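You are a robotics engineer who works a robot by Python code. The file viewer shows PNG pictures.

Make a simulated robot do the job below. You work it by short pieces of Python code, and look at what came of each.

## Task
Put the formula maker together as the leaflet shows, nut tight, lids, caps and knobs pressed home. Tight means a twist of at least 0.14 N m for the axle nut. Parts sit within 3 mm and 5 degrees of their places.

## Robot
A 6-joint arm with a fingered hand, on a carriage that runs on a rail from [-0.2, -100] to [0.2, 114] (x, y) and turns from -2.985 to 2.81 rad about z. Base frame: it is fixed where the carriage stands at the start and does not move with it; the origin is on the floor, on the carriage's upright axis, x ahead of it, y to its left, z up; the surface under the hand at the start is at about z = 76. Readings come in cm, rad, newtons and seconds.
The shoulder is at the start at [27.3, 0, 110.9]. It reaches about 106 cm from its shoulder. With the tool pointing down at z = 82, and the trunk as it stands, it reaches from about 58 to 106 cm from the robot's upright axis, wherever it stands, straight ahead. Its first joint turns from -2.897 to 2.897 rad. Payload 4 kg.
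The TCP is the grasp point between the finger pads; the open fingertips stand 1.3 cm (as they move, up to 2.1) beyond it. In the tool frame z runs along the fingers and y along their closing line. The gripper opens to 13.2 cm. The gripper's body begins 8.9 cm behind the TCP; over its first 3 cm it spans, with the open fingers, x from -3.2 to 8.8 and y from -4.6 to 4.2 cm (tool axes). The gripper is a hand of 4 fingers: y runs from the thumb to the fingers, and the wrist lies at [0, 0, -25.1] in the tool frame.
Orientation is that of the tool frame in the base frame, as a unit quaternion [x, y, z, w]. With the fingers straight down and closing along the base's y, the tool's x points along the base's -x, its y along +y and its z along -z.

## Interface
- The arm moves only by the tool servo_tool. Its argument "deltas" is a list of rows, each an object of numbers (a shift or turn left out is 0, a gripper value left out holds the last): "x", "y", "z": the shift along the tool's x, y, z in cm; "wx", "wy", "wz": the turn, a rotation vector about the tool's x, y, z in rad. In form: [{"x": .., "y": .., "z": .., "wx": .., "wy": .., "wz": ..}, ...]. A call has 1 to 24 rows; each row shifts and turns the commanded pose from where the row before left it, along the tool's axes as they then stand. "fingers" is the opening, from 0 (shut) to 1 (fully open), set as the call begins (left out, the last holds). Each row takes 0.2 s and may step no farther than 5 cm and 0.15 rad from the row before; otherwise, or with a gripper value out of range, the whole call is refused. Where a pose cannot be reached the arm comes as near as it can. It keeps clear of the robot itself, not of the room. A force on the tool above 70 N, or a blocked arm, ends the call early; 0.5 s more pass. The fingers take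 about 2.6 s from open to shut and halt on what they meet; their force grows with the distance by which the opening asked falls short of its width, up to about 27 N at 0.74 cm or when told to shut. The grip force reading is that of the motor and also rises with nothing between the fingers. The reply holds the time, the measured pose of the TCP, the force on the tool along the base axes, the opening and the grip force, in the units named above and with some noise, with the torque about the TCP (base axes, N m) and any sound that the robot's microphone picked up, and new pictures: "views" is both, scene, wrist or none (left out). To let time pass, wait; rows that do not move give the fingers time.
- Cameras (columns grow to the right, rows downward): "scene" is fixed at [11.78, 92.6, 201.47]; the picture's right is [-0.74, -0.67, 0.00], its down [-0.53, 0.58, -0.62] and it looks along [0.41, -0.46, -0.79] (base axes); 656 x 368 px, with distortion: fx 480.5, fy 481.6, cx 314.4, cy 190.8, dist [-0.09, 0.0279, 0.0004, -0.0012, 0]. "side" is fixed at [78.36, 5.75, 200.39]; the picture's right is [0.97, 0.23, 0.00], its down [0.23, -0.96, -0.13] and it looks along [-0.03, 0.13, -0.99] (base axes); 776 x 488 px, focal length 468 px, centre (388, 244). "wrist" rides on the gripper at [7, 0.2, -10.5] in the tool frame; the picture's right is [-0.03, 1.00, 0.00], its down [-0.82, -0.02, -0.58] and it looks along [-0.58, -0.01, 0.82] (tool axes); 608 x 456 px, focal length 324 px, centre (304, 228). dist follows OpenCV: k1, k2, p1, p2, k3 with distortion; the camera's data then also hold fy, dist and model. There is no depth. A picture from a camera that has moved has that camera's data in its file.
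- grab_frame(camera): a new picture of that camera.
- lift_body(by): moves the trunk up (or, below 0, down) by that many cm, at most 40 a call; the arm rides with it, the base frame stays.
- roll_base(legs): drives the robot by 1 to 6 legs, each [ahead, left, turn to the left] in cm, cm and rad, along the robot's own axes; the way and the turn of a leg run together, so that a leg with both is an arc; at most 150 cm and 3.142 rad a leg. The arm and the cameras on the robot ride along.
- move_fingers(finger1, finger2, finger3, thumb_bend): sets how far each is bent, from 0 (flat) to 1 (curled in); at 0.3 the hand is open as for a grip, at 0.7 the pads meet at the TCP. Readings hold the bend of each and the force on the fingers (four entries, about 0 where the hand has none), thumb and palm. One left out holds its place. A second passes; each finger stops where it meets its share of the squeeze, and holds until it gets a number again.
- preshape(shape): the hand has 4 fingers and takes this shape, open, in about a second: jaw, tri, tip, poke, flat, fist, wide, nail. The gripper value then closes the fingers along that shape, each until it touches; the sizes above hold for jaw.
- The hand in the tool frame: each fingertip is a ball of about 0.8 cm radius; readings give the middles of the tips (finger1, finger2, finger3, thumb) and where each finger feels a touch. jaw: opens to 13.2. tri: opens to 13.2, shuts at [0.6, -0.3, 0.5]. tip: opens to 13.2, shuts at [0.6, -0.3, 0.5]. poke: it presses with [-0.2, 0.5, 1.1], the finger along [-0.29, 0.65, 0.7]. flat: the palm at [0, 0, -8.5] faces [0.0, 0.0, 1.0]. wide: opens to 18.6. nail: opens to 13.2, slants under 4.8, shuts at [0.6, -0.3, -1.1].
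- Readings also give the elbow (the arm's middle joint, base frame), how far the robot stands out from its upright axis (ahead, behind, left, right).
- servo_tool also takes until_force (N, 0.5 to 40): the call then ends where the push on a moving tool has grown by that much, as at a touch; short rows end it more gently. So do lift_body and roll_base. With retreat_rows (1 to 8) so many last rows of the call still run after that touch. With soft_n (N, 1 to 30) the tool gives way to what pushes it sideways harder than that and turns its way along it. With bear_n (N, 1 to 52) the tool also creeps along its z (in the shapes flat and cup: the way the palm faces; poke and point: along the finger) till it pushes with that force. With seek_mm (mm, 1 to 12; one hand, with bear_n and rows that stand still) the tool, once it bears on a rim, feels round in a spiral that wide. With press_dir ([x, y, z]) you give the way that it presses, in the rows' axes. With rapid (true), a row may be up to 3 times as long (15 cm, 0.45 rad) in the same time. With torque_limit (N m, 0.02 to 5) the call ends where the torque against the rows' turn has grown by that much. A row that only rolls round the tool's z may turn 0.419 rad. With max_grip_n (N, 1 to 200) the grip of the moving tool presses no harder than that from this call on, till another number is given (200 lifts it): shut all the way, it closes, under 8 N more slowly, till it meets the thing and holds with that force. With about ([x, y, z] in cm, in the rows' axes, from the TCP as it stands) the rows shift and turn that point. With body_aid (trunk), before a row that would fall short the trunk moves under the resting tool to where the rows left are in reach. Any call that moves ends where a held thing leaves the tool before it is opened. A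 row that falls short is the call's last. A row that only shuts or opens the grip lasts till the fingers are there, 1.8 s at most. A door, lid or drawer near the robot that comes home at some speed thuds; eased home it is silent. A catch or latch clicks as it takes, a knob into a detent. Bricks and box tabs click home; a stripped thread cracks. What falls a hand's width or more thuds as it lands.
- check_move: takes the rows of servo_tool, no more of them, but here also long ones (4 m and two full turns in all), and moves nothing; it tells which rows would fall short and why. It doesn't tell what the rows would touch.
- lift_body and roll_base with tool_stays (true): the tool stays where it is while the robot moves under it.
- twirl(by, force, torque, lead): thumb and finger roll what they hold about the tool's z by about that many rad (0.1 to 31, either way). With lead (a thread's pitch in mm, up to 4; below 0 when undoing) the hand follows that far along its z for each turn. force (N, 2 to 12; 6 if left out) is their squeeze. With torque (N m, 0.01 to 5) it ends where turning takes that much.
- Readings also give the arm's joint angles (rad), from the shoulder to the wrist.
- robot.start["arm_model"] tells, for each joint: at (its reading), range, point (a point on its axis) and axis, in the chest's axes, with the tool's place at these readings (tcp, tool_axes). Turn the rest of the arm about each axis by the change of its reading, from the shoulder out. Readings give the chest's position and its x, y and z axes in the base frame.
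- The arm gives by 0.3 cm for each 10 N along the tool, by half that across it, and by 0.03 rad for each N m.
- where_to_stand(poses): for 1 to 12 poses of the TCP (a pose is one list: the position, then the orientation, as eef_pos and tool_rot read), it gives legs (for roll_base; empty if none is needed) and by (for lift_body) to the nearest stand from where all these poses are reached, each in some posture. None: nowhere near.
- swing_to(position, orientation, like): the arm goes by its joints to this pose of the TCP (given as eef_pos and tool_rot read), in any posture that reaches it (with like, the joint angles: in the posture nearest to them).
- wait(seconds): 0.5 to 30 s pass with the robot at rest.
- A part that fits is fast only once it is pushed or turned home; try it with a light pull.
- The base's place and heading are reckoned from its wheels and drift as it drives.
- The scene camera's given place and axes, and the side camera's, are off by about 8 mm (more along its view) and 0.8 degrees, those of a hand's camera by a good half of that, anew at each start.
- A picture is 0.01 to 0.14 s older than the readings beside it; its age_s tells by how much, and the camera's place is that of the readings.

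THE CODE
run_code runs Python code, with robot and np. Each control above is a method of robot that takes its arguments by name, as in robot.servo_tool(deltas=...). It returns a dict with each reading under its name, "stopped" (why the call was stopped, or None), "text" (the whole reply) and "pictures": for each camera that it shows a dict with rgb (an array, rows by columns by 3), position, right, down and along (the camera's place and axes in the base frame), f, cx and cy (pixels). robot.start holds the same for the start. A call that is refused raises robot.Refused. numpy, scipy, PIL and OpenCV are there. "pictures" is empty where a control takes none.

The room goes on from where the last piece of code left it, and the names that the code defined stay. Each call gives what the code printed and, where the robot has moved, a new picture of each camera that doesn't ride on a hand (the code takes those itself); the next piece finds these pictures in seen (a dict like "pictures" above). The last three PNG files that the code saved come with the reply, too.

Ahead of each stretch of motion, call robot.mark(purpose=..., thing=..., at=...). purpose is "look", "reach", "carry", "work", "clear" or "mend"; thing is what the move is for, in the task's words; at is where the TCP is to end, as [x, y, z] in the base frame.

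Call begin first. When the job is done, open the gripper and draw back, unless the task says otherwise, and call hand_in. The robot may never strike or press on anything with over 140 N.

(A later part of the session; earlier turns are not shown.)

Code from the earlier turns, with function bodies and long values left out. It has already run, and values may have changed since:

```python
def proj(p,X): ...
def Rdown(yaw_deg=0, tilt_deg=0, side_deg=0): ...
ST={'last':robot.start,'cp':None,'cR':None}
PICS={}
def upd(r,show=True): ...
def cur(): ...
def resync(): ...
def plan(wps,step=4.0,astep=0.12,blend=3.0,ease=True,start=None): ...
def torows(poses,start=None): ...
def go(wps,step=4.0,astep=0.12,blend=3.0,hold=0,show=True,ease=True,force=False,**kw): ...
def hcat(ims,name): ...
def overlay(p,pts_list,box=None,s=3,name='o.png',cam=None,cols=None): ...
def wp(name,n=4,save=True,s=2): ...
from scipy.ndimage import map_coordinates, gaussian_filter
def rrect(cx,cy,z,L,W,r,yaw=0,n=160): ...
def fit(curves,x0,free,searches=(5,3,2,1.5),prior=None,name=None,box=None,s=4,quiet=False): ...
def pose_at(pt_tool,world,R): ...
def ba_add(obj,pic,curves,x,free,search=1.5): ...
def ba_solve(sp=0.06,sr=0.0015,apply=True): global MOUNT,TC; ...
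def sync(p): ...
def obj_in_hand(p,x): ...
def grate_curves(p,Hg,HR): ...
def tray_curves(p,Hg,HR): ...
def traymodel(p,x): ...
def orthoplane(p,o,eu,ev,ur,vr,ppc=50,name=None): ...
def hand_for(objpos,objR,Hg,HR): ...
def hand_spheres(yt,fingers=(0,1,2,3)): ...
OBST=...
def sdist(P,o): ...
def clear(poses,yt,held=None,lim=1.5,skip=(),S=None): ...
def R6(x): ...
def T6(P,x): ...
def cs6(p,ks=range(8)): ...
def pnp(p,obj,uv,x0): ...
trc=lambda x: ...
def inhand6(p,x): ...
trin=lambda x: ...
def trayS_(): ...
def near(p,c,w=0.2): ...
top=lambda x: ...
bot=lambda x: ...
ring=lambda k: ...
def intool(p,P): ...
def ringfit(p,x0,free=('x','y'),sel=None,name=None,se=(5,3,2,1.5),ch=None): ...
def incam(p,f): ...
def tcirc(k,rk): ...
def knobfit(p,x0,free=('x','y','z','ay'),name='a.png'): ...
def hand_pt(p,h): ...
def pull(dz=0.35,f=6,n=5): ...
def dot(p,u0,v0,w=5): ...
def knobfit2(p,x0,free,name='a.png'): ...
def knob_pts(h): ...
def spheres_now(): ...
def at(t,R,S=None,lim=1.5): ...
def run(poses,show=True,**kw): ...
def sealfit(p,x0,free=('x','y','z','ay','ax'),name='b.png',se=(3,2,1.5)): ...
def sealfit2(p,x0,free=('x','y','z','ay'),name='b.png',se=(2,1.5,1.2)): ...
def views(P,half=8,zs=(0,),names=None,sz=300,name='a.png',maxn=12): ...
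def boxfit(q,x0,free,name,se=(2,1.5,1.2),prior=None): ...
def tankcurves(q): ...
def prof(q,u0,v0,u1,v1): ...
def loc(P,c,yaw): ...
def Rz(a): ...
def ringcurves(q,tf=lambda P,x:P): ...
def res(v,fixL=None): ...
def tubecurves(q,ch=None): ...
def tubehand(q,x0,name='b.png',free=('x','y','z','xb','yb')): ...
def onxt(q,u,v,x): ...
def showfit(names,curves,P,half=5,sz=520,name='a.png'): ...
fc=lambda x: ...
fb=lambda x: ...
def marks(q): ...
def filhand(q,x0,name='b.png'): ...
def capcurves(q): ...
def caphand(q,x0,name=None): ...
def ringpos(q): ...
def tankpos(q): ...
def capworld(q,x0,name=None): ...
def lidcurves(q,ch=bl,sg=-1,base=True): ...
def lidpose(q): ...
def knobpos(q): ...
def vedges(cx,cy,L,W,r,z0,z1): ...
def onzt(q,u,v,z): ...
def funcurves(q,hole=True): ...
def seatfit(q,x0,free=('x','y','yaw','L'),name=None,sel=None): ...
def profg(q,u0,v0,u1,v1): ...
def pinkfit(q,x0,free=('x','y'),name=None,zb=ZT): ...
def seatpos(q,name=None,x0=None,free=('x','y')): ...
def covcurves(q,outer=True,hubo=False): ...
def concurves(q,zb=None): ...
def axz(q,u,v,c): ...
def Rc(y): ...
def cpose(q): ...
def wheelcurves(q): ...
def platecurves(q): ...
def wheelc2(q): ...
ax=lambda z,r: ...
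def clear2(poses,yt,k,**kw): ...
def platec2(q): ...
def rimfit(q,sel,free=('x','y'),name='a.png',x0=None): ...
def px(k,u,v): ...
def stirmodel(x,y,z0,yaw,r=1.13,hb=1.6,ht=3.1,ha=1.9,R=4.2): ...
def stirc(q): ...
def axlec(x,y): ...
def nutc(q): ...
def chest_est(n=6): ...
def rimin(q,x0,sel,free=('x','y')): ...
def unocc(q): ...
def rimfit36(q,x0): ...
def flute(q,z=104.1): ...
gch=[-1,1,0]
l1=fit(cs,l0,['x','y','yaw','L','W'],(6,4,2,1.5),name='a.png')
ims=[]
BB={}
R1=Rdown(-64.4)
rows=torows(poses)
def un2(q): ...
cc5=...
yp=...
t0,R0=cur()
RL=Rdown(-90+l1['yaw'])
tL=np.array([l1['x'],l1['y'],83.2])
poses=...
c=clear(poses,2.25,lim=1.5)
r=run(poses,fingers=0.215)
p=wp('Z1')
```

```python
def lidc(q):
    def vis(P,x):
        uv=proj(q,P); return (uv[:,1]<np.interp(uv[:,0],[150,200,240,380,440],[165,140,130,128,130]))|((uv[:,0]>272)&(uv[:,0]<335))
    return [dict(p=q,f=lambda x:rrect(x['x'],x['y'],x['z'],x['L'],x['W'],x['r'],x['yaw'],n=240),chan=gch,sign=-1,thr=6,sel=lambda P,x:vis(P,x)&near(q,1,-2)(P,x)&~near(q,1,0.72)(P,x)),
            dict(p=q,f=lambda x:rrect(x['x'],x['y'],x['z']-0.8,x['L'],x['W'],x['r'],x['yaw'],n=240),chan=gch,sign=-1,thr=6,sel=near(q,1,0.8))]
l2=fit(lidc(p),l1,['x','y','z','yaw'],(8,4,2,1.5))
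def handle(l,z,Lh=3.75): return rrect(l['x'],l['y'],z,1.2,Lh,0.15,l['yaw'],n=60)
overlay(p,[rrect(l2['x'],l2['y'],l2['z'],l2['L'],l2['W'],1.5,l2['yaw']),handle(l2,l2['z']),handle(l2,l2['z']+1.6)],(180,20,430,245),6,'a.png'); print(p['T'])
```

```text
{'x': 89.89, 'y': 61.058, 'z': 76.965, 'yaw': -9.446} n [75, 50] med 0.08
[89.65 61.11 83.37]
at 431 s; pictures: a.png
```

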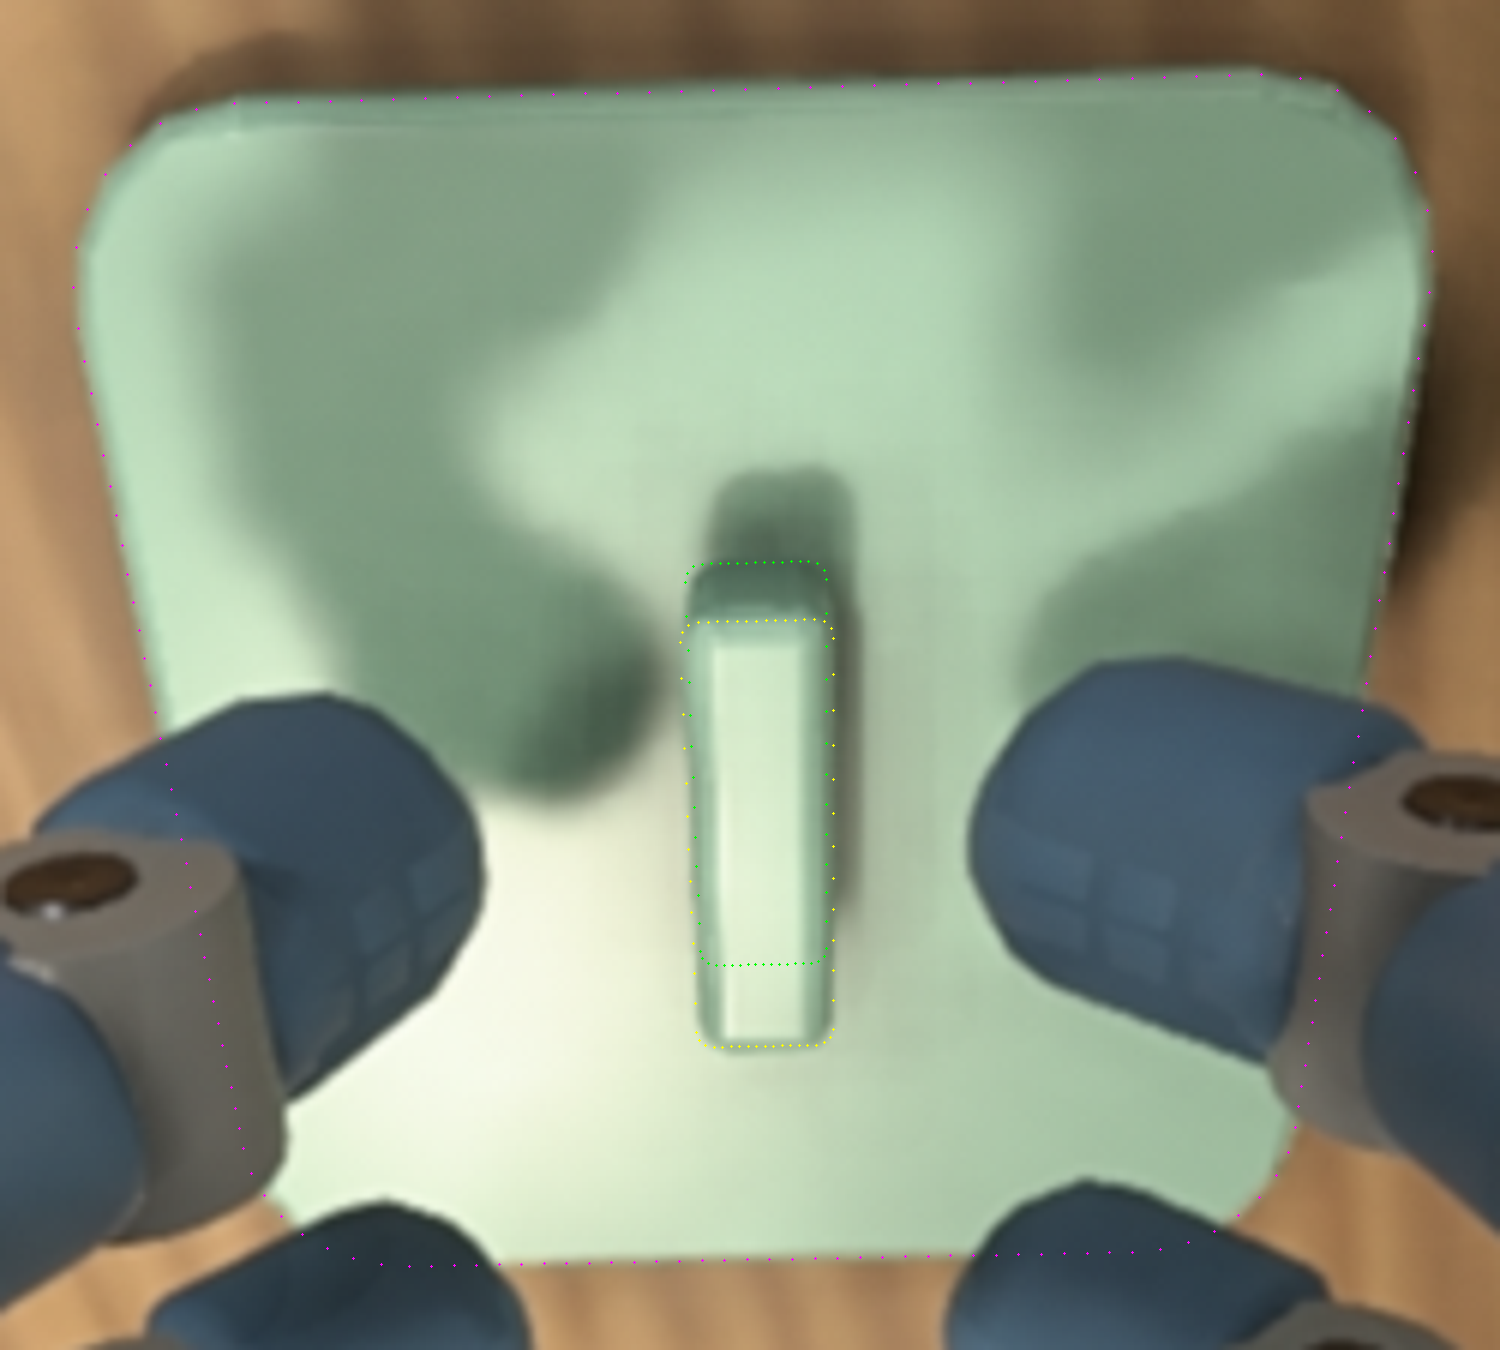

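```python
sync(p)
RL=Rdown(-90+l2['yaw']); tL=np.array([l2['x'],l2['y'],78.5])
r=go([(tL+[0,0,2.5],RL),(tL,RL)],step=[1.6,1.2],blend=0.5)
p=wp('Z2',save=False); l3=fit(lidc(p),l2,['x','y','z','yaw'],(5,3,2,1.5)); h=intool(p,(l3['x'],l3['y'],l3['z'])); print(h,p['T'])
assert np.abs(h[:2]).max()<0.4 and 1.3<h[2]<1.95 and max(r['finger forces'])<1
sync(p)
r=robot.servo_tool(deltas=[dict(x=float(h[0]),y=float(h[1]),z=float(h[2]-1.52))]+[{}]*6,fingers=0.0,max_grip_n=11); upd(r); resync(); print(r['fingertips'])
p=wp('Z3'); l4=fit(lidc(p),l3,['x','y','z','yaw'],(8,4,2,1.5)); print(intool(p,(l4['x'],l4['y'],l4['z'])))
overlay(p,[rrect(l4['x'],l4['y'],l4['z'],l4['L'],l4['W'],1.5,l4['yaw']),handle(l4,l4['z']+1.6)],(130,20,470,310),4.5,'a.png')
```

```text
t=432.5 pos=[90.12, 61.02, 78.35] z_ax=[-0.0, -0.006, -1.0] yaw=-99.6 F=[0.1, -0.2, -0.2] T=[-0.02, 0.03, -0.03] gap=2.87 grip=0.0 ff=[0.0, 0.0, 0.1, 0.1, 0.0, 0.0]
   | joints allow a turn about the tool's z of: [2.443, -3.491]
{'x': 89.886, 'y': 61.099, 'z': 76.777, 'yaw': -9.524} n [57, 49] med 0.11
[ 0.09 -0.1   1.65] [89.98 61.   78.43]
t=434.0 pos=[89.94, 61.09, 78.39] z_ax=[-0.002, -0.007, -1.0] yaw=-99.6 F=[0.8, 0.1, -0.5] T=[-0.05, 0.0, 0.03] gap=1.03 grip=11.0 ff=[8.8, 10.4, 10.5, 0.0, 8.8, 0.0]
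   | mean force: [-0.05, -0.01, 1.84] | touch: [[1.74, 0.52, 0.41], [-1.77, 0.59, 0.5], [-1.78, -0.67, 0.53], [1.82, -0.65, 0.43]] | joints allow a turn about the tool's z of: [2.443, -3.491]
[[1.76, 1.09, 0.41], [-1.77, 1.14, 0.47], [-1.77, -1.09, 0.46], [1.74, -1.24, 0.46]]
{'x': 89.884, 'y': 61.048, 'z': 76.845, 'yaw': -9.183} n [55, 49] med 0.19
[0.03 0.01 1.44]
at 434 s; pictures: scene, side, Z3.png, a.png
```

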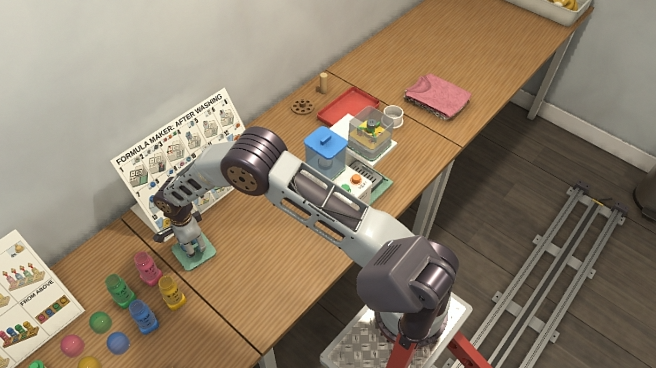

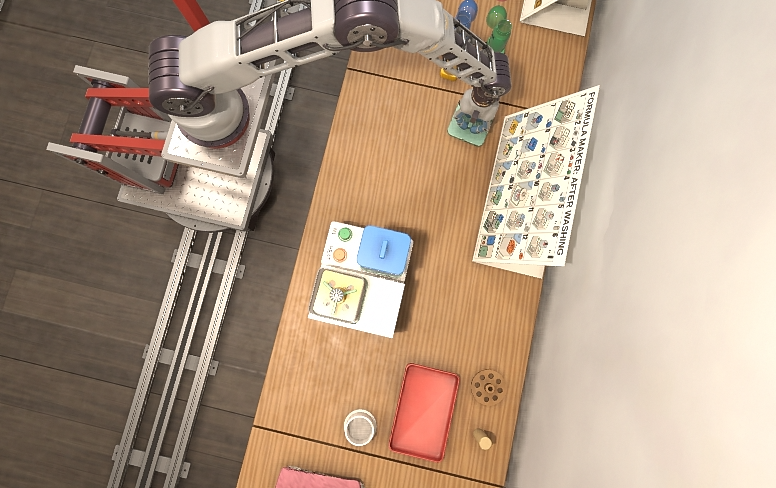

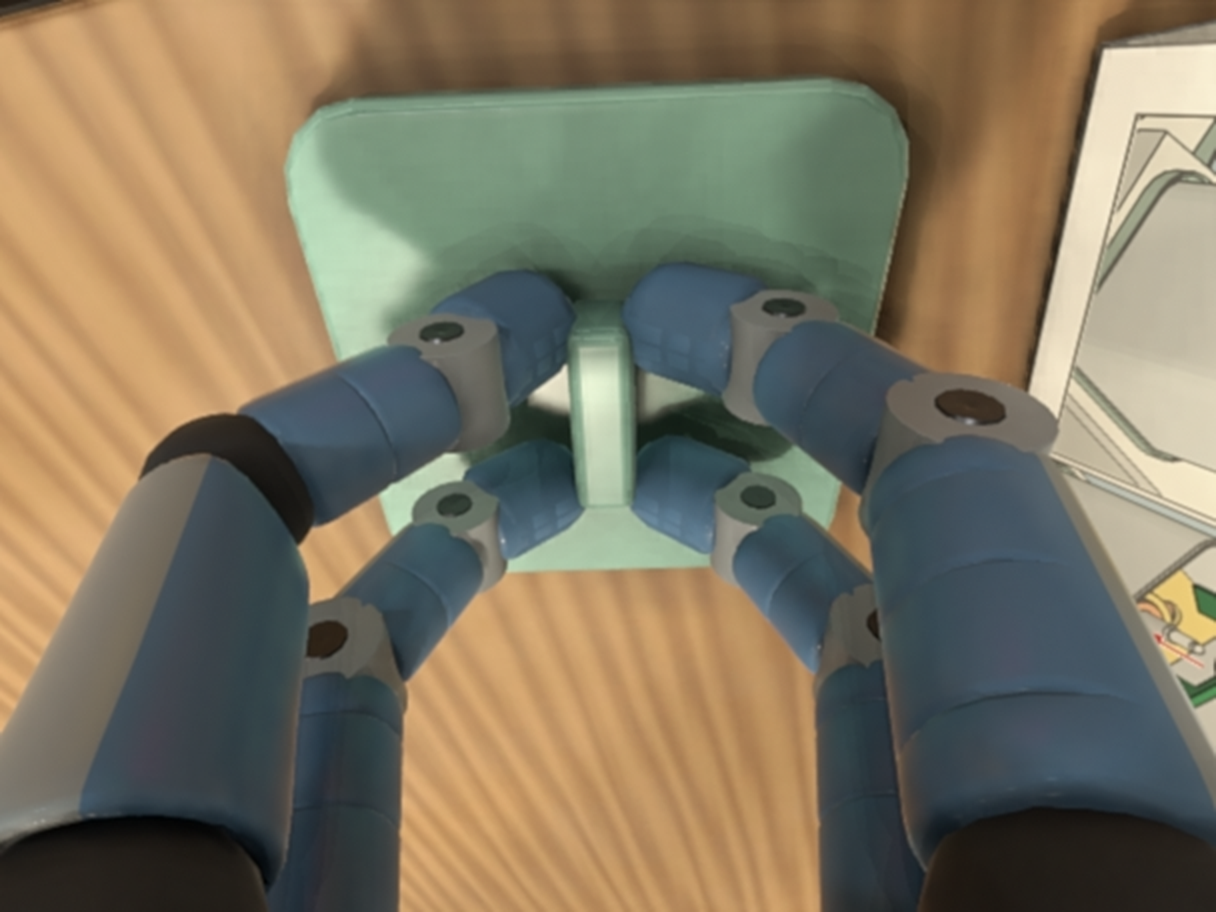

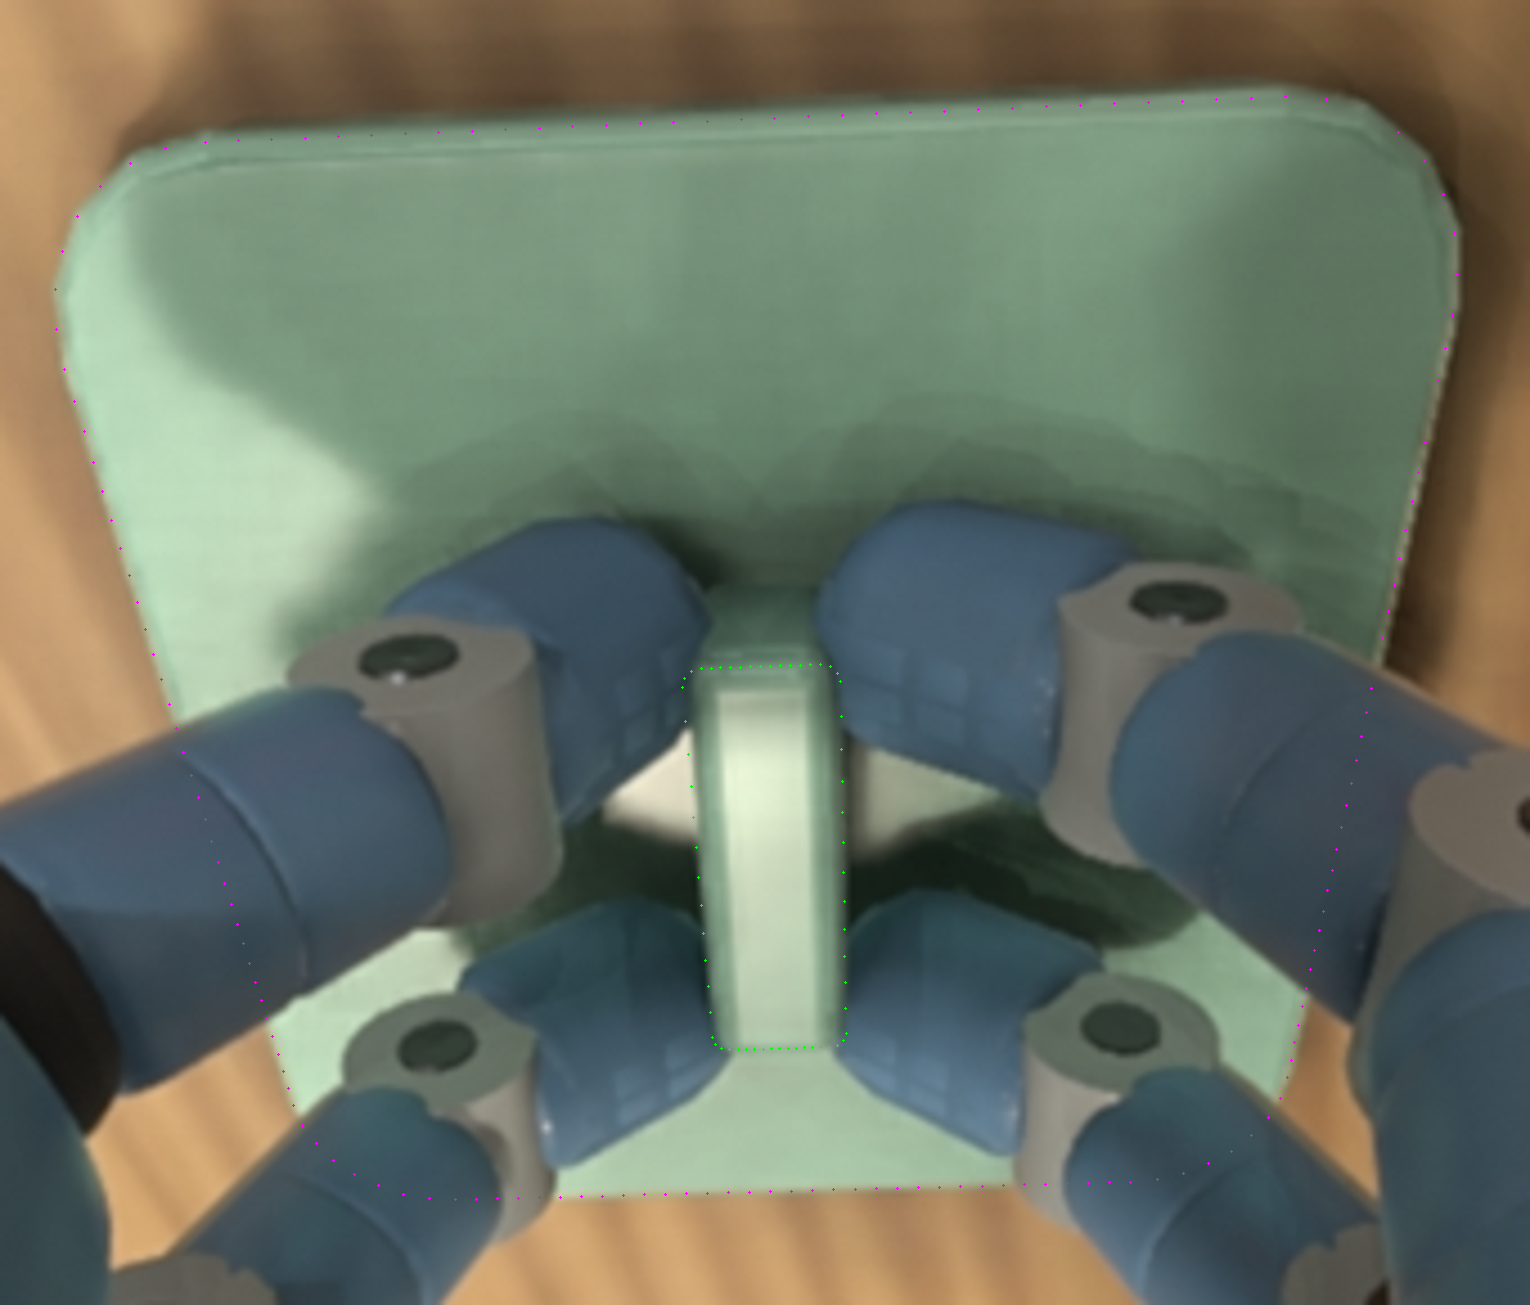

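```python
Hg=intool(p,(l4['x'],l4['y'],l4['z']-0.8)); HR=p['Q'].T@Rz(l4['yaw']); print(Hg)
heldL=np.c_[rrect(0,0,0.3,10.3,10.3,1.4,0,n=40)@HR.T+Hg,np.zeros(40)+0.35]
sync(p); t0,R0=cur()
tH,RH=hand_for((68.05,6.2,109.7),Rz(0),Hg,HR)
poses=plan([(t0+[-0.3,-0.3,4],R0),((81,42,103),Rz(-6)@HR.T),(tH+[2.5,8,2.5],RH),(tH,RH)],step=[2,4.2,4.2,3],blend=[2,10,4])
c=clear2(poses,1.15,0,held=heldL,lim=1.2,skip=('table',)); assert not c
robot.mark(purpose='carry',thing='green lid',at=[float(tH[0]),float(tH[1]),106.3])
r=run(poses)
p=wp('Z4'); c,eu=lidpose(p); print(c,eu)
L=[rrect(68.05,6.2,104.66,10.05,10.05,1.27,0),rrect(68.05,6.2,104.66,9.61,9.61,1.05,0),rrect(68.05,6.2,95.8,10.8,10.8,1.7,0),rrect(c[0],c[1],c[2],10.63,10.63,1.5,eu[2])]
overlay(p,L,(130,0,470,90),5,'a.png')
```

```text
[0.04 0.01 2.24]
clearance 20 rows {}
t=438.7 pos=[67.85, 6.16, 111.67] z_ax=[0.003, -0.0, -1.0] yaw=-90.8 F=[-0.3, -0.4, -0.2] T=[-0.03, -0.02, 0.01] gap=1.01 grip=11.7 ff=[8.6, 10.0, 10.0, 0.0, 8.7, 0.0]
   | touch: [[1.78, 0.6, 0.42], [-1.76, 0.59, 0.51], [-1.75, -0.55, 0.51], [1.8, -0.53, 0.35]] | joints allow a turn about the tool's z of: [3.665, -2.269]
[ 67.74   6.15 109.45] [ 0.41 -0.26 -0.48]
at 439 s; pictures: scene, side, Z4.png, a.png
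```

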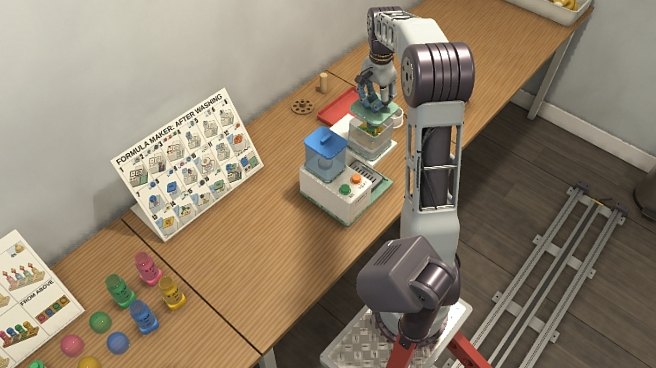

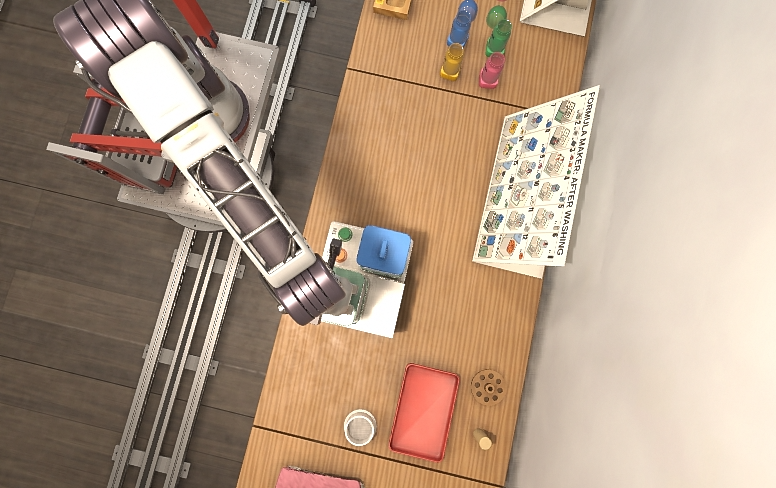

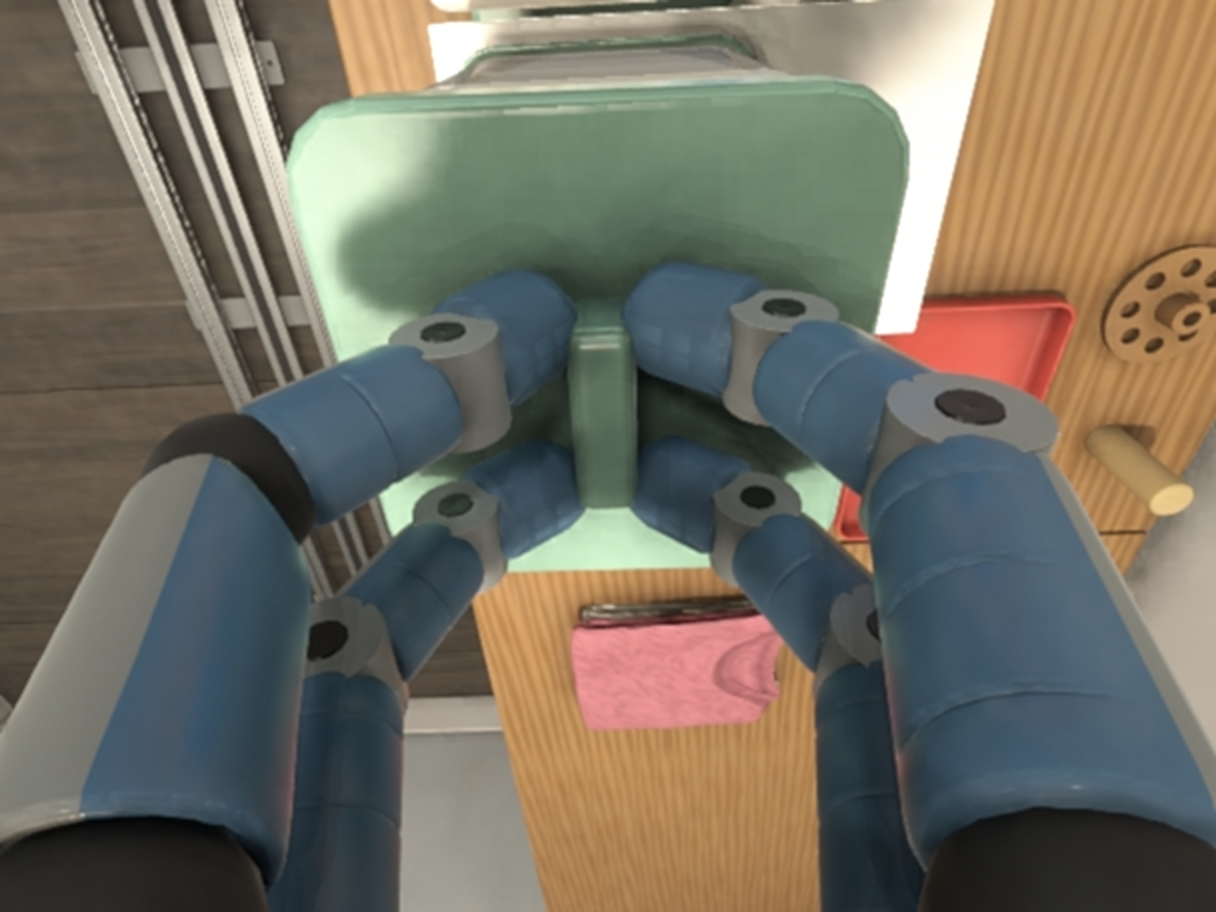

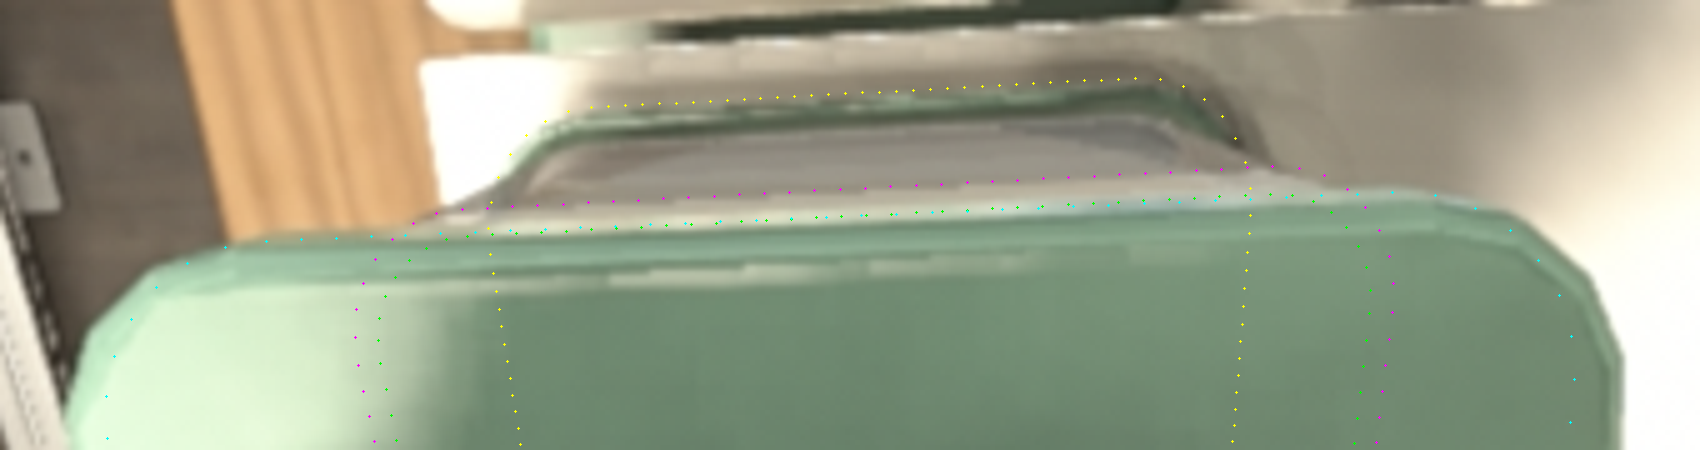

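```python
def headedges(q,zt=95.2,show=None):
    # front edge (x), rear edge (x), left edge (y), from the straight outline of the head's top
    def line(P0,P1,ax,sign,srch=5):
        n=40; P=np.linspace(P0,P1,n); uv=proj(q,P); d=np.zeros(3); d[ax]=0.01; nr=(proj(q,P+d)-uv); 
        t=uv[-1]-uv[0]; t/=np.linalg.norm(t); nn=np.array([t[1],-t[0]]); 
        if nr.mean(0)@nn<0: nn=-nn
        sc=(nr@nn)/0.01; s=np.arange(-srch,srch+.01,0.1); img=q['rgb'].astype(float)[...,2]
        Q=uv[:,None,:]+nn[None,None,:]*s[None,:,None]; pr=map_coordinates(img,[Q[...,1]-.5,Q[...,0]-.5],order=1,mode='nearest')
        g=gaussian_filter(pr,(1,5),order=(0,1))*sign; j=g.argmax(1); ok=(uv[:,1]>2)&(uv[:,1]<450)
        off=s[j]/sc; return round(float(P0[ax]+np.median(off[ok])),3),round(float(np.std(off[ok])),3),int(ok.sum())
    return dict(front=line([62.0,11.9,zt],[62.0,10.7,zt],0,1),rear=line([81.7,11.5,zt],[81.7,7,zt],0,-1),left=line([62.3,12.4,zt],[64.5,12.4,zt],1,-1),left2=line([79,12.4,zt],[81.2,12.4,zt],1,-1))
for k in ['M20','Z4']: print(k,headedges(PICS[k]))
def seatnear(q,x0):
    return fit([dict(p=q,f=lambda x:rrect(x['x'],x['y'],95.8,10.8,10.8,1.7,0,n=320),chan=[-1,1,0],sign=-1,thr=1.5,sel=lambda P,x:(P[:,1]>x['y']+4.6))],x0,['x','y'],(4,3,2,1.5))
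for k in ['M20','Z4']: seatnear(PICS[k],dict(x=68.0,y=6.1))
L=[rrect(68.0,6.15,104.66,10.05,10.05,1.27,0,n=400),rrect(68.0,6.15,95.8,10.05,10.05,1.27,0,n=400),rrect(68.0,6.1,95.8,10.8,10.8,1.7,0,n=400)]
A=overlay(p,L,(195,5,275,60),11,None); B=overlay(p,L,(340,5,420,60),11,None); hcat([A,B],'a.png')
```

```text
numpy/_core/fromnumeric.py:3860: RuntimeWarning: Mean of empty slice.
  return _methods._mean(a, axis=axis, dtype=dtype,
numpy/_core/_methods.py:144: RuntimeWarning: invalid value encountered in scalar divide
  ret = ret.dtype.type(ret / rcount)
numpy/_core/_methods.py:222: RuntimeWarning: Degrees of freedom <= 0 for slice
  ret = _var(a, axis=axis, dtype=dtype, out=out, ddof=ddof,
numpy/_core/_methods.py:180: RuntimeWarning: invalid value encountered in divide
  arrmean = um.true_divide(arrmean, div, out=arrmean,
numpy/_core/_methods.py:214: RuntimeWarning: invalid value encountered in scalar divide
  ret = ret.dtype.type(ret / rcount)
M20 {'front': (61.929, 0.007, 21), 'rear': (81.361, 0.007, 40), 'left': (nan, nan, 0), 'left2': (12.238, 0.012, 40)}
Z4 {'front': (61.944, 0.008, 40), 'rear': (81.377, 0.008, 40), 'left': (12.248, 0.149, 40), 'left2': (nan, nan, 0)}
{'x': 68.006, 'y': 6.16} n [84] med 0.19
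{'x': 67.997, 'y': 6.141} n [83] med 0.23
at 439 s; pictures: a.png
```

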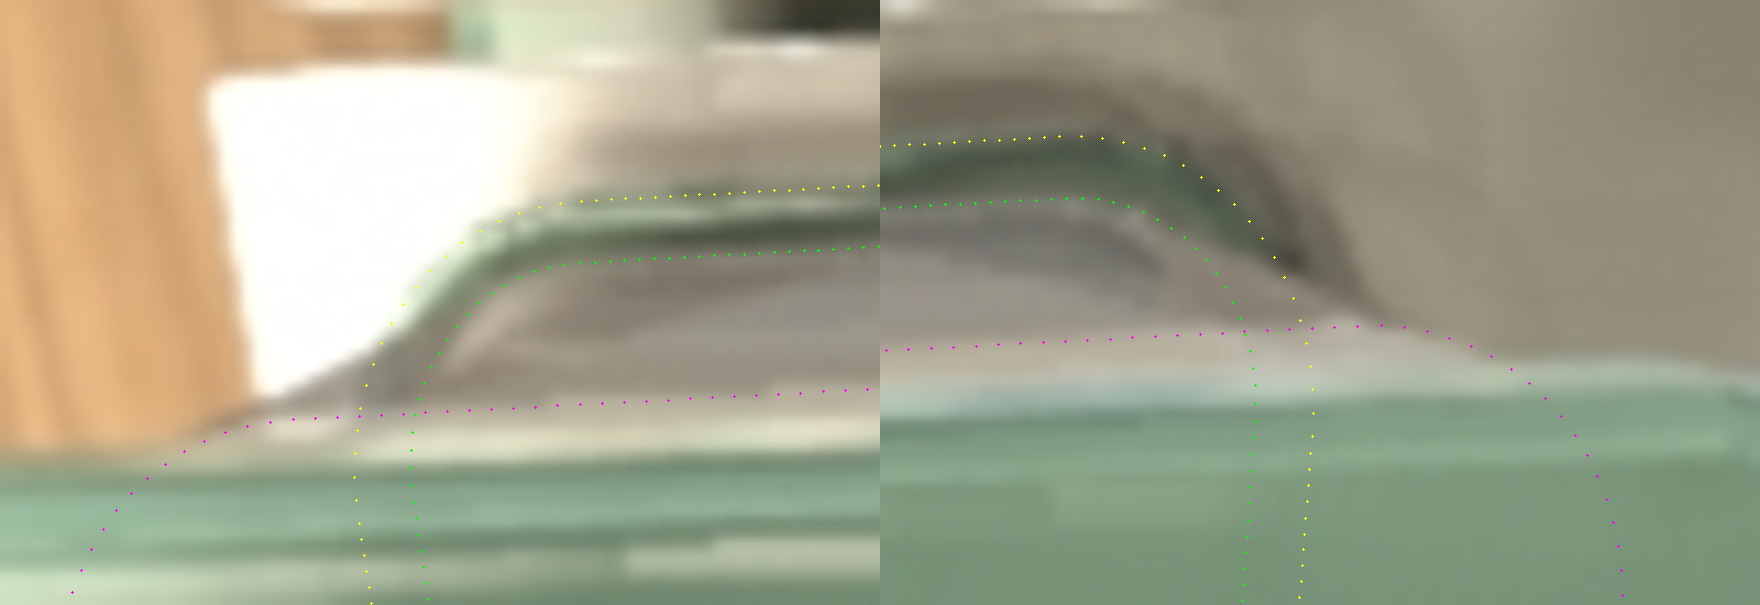

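```python
sync(p)
t1,RH=hand_for((68.0,6.15,105.15),Rz(-0.05),Hg,HR)
r=go([(t1+[0,0,2.2],RH),(t1,RH)],step=[1.6,1.2],blend=0.5,until_force=3)
p=wp('Z5'); c,eu=lidpose(p); print(c,eu)
import warnings; warnings.filterwarnings('ignore')
s5=seatnear(p,dict(x=68.0,y=6.14)); print(headedges(p))
l5=fit(lidc(p)[:1],dict(l4,x=c[0],y=c[1],z=c[2]+0.8,yaw=eu[2]),['x','y','yaw'],(3,2,1.5))
L=[rrect(s5['x'],s5['y'],95.8,10.8,10.8,1.7,0,n=300),rrect(s5['x'],s5['y']+0.01,95.8,10.05,10.05,1.27,0,n=300),rrect(c[0],c[1],c[2],10.63,10.63,1.5,eu[2])]
overlay(p,L,(130,0,470,90),5,'a.png')
```

```text
t=440.8 pos=[67.88, 6.12, 107.35] z_ax=[-0.0, -0.011, -1.0] yaw=-90.3 F=[-0.7, 0.0, -0.5] T=[-0.02, 0.02, 0.0] gap=0.95 grip=11.1 ff=[9.4, 9.7, 10.6, 0.0, 9.7, 0.1]
   | touch: [[1.81, 0.65, 0.42], [-1.84, 0.57, 0.47], [-1.82, -0.66, 0.63], [1.73, -0.56, 0.41]] | joints allow a turn about the tool's z of: [3.665, -2.269]
[ 67.92   6.21 105.19] [-0.31 -0.17  0.01]
{'x': 67.977, 'y': 6.118} n [85] med 0.24
{'front': (61.94, 0.006, 40), 'rear': (81.576, 0.117, 40), 'left': (12.23, 0.125, 40), 'left2': (nan, nan, 0)}
{'x': 67.949, 'y': 6.2, 'yaw': -0.686} n [53] med 0.09
at 441 s; pictures: scene, side, Z5.png, a.png
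```

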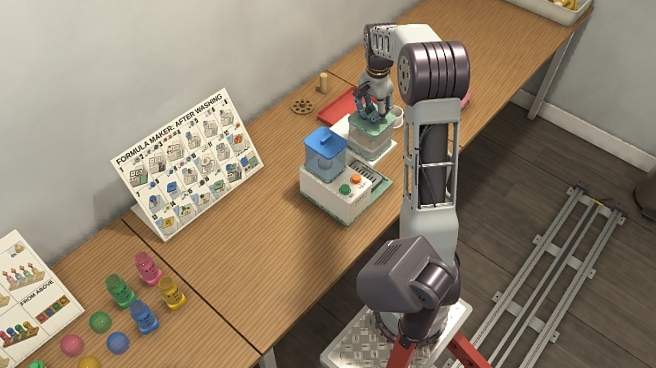

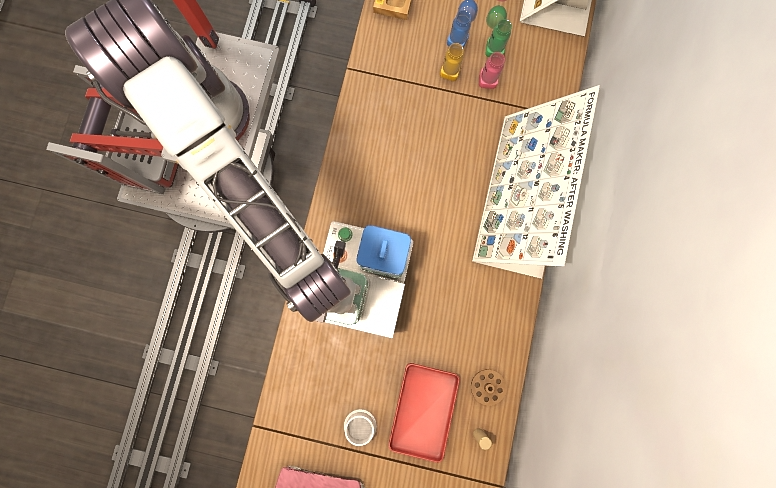

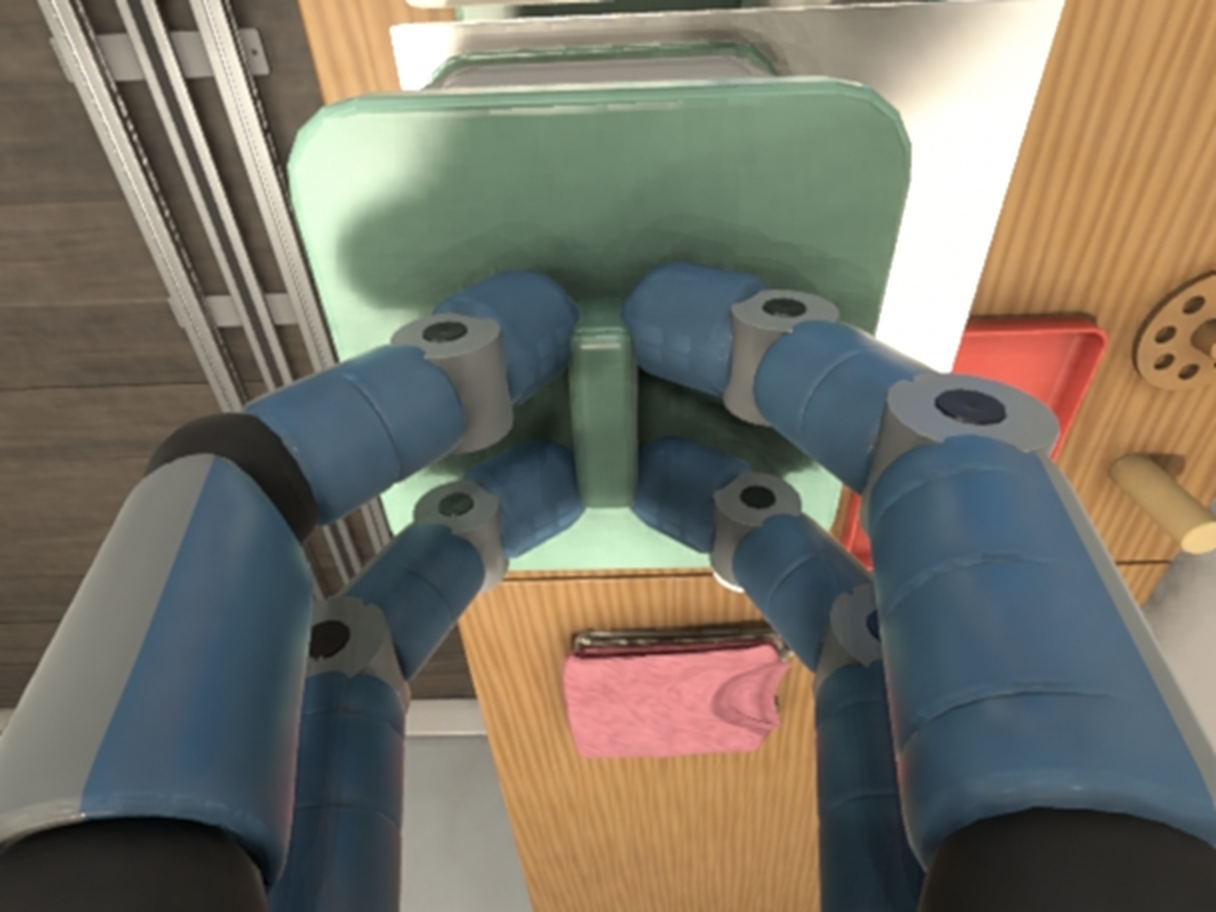

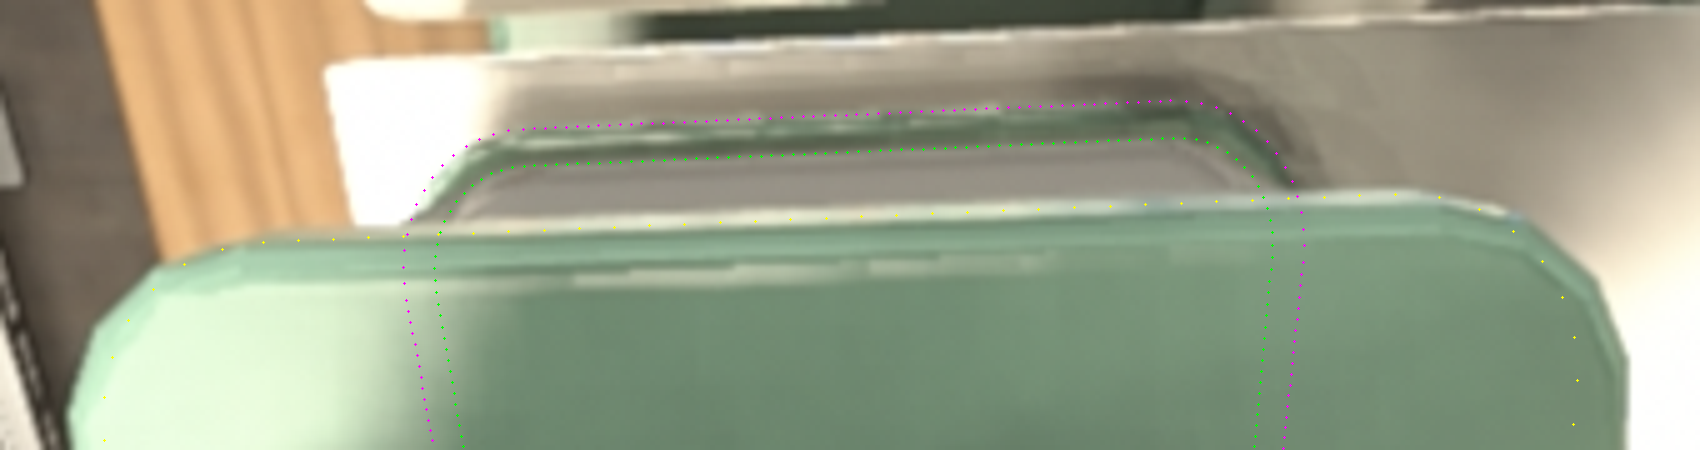

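```python
sync(p)
t1,RH=hand_for((67.985-0.025,6.135,104.95),Rz(-0.05),Hg,HR)
robot.mark(purpose='work',thing='green lid',at=[float(t1[0]),float(t1[1]),106.3])
poses=[(t1-[0,0,d],RH) for d in np.arange(0,1.75,0.1)]
r=run(poses,until_force=15); print([s for s in r['text'].split('\n') if 'heard' in s])
p=wp('Z6'); c,eu=lidpose(p); print(c,eu,p['T']); s5=seatnear(p,dict(x=68.0,y=6.14))
l6=fit(lidc(p)[:1],dict(l4,x=c[0],y=c[1],z=c[2]+0.8,yaw=eu[2]),['x','y','z'],(3,2,1.5))
```

```text
t=444.6 pos=[68.1, 6.09, 106.64] z_ax=[-0.004, -0.007, -1.0] yaw=-90.3 F=[0.9, -0.2, 0.2] T=[-0.03, 0.03, 0.01] gap=0.95 grip=11.3 ff=[9.7, 10.7, 12.0, 0.0, 9.5, 0.1] STOP:stopped in row 16: the force on the tool changed by as much as was asked; the commanded pose now lies on the row's line, as far along as the tool got
   | touch: [[1.79, 0.6, 0.43], [-1.83, 0.59, 0.53], [-1.87, -0.69, 0.66], [1.87, -0.65, 0.38]] | joints allow a turn about the tool's z of: [3.665, -2.269] | heard: snap | stopped in row 16: the force on the tool changed by as much as was asked; the commanded pose now lies on the row's line, as far along as the tool got
['heard: snap']
[ 68.06   6.11 104.32] [0.01 0.14 0.01] [ 68.06   6.09 106.55]
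{'x': 68.068, 'y': 6.111} n [85] med 0.29
{'x': 68.086, 'y': 6.124, 'z': 105.123} n [54] med 0.14
at 445 s; pictures: scene, side, Z6.png
```

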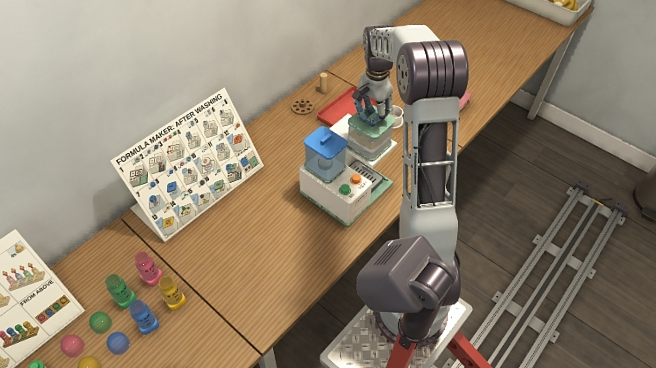

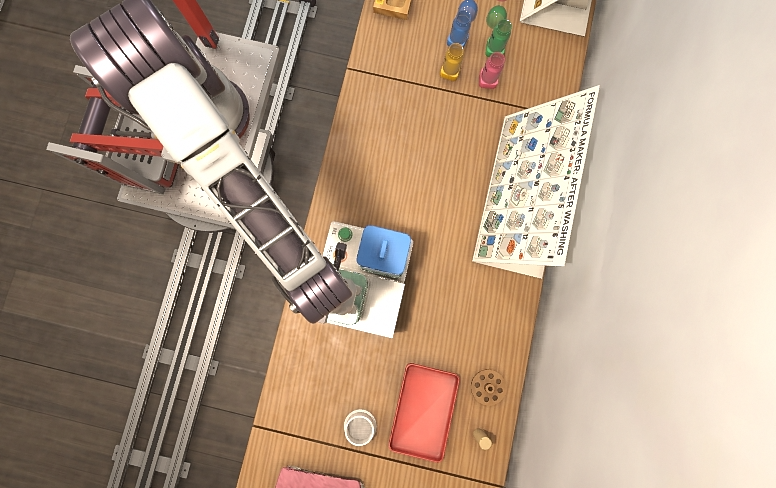

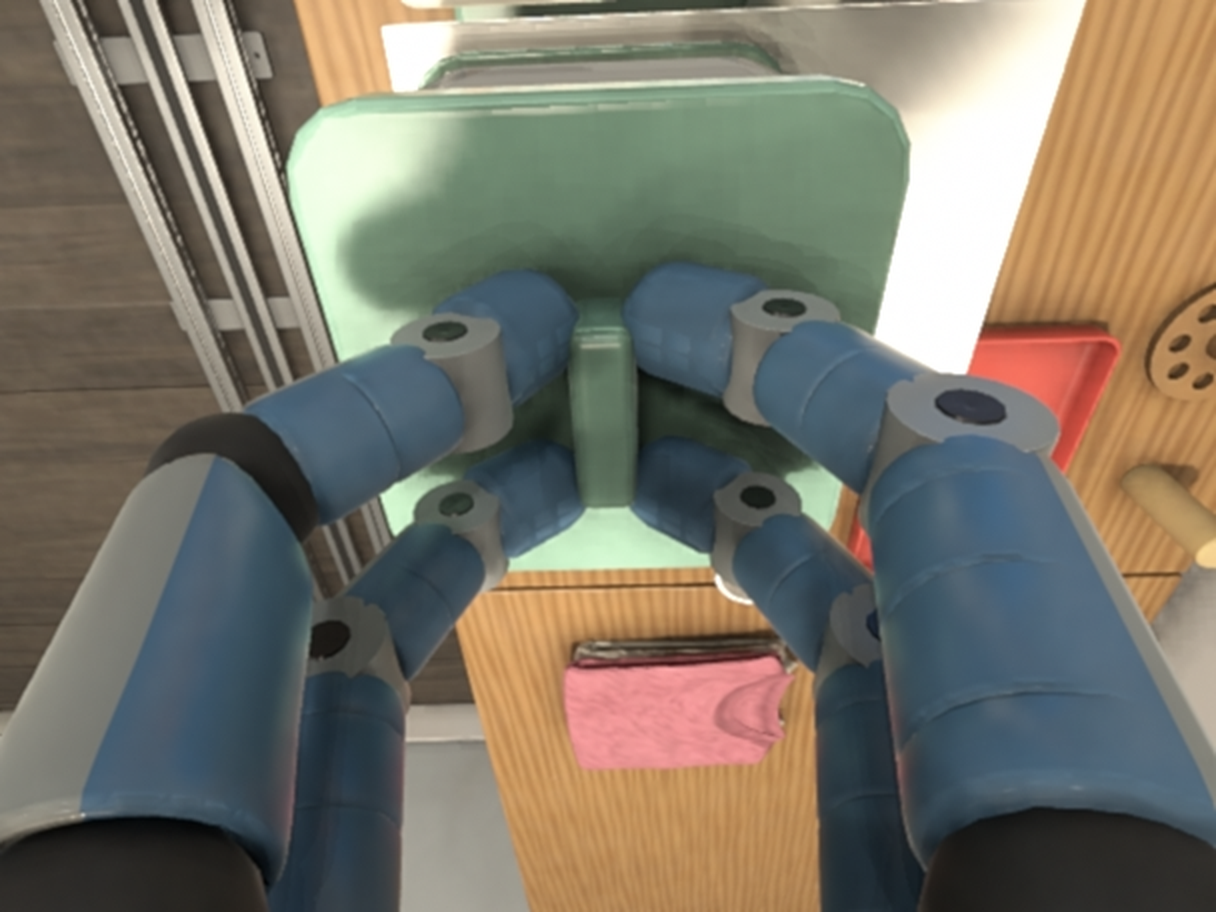

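```python
OBST['container']=('b',(62.6,73.4),(0.8,11.5),(95.2,105.15)); OBST['lidhandle']=('b',(67.4,68.7),(4.2,8.0),(105.1,106.75))
sync(p); t0,R0=cur()
tE=np.array([64.0,29.0,119.0]); RE=Rdown(-90)
robot.mark(purpose='clear',thing='green lid',at=[float(v) for v in tE])
poses=[(t0,R0),(t0+[0,0,1.0],R0),(t0+[0,0,3.2],R0)]
rows=torows(poses); rows[0]={}
r=robot.servo_tool(deltas=rows,fingers=0.26); upd(r); assert not r['stopped']; ST['cp'],ST['cR']=poses[-1]
poses=plan([(t0+[-0.5,3,8],RE),(tE,RE)],step=[3,3.5],blend=4)
c=clear(poses,7.4,lim=1.2); c2=clear(poses[:4],2.5,lim=0.9); assert not c and not c2
r=run(poses,fingers=1.0)
p=wp('E1')
```

```text
t=446.7 pos=[67.98, 6.04, 109.74] z_ax=[-0.006, -0.006, -1.0] yaw=-90.3 F=[-0.4, -0.3, 0.3] T=[-0.01, 0.0, 0.0] gap=3.46 grip=0.1 ff=[0.0, 0.0, 0.0, 0.0, 0.1, 0.1]
   | joints allow a turn about the tool's z of: [3.665, -2.269]
clearance 9 rows {}
clearance 4 rows {}
t=449.0 pos=[63.78, 29.29, 118.81] z_ax=[0.001, -0.001, -1.0] yaw=-89.8 F=[0.5, -0.5, -0.2] T=[0.0, 0.02, 0.01] gap=13.2 grip=0.0 ff=[0.0, 0.1, 0.1, 0.0, 0.0, 0.0]
   | joints allow a turn about the tool's z of: [3.316, -2.618]
at 449 s; pictures: scene, side, E1.png
```

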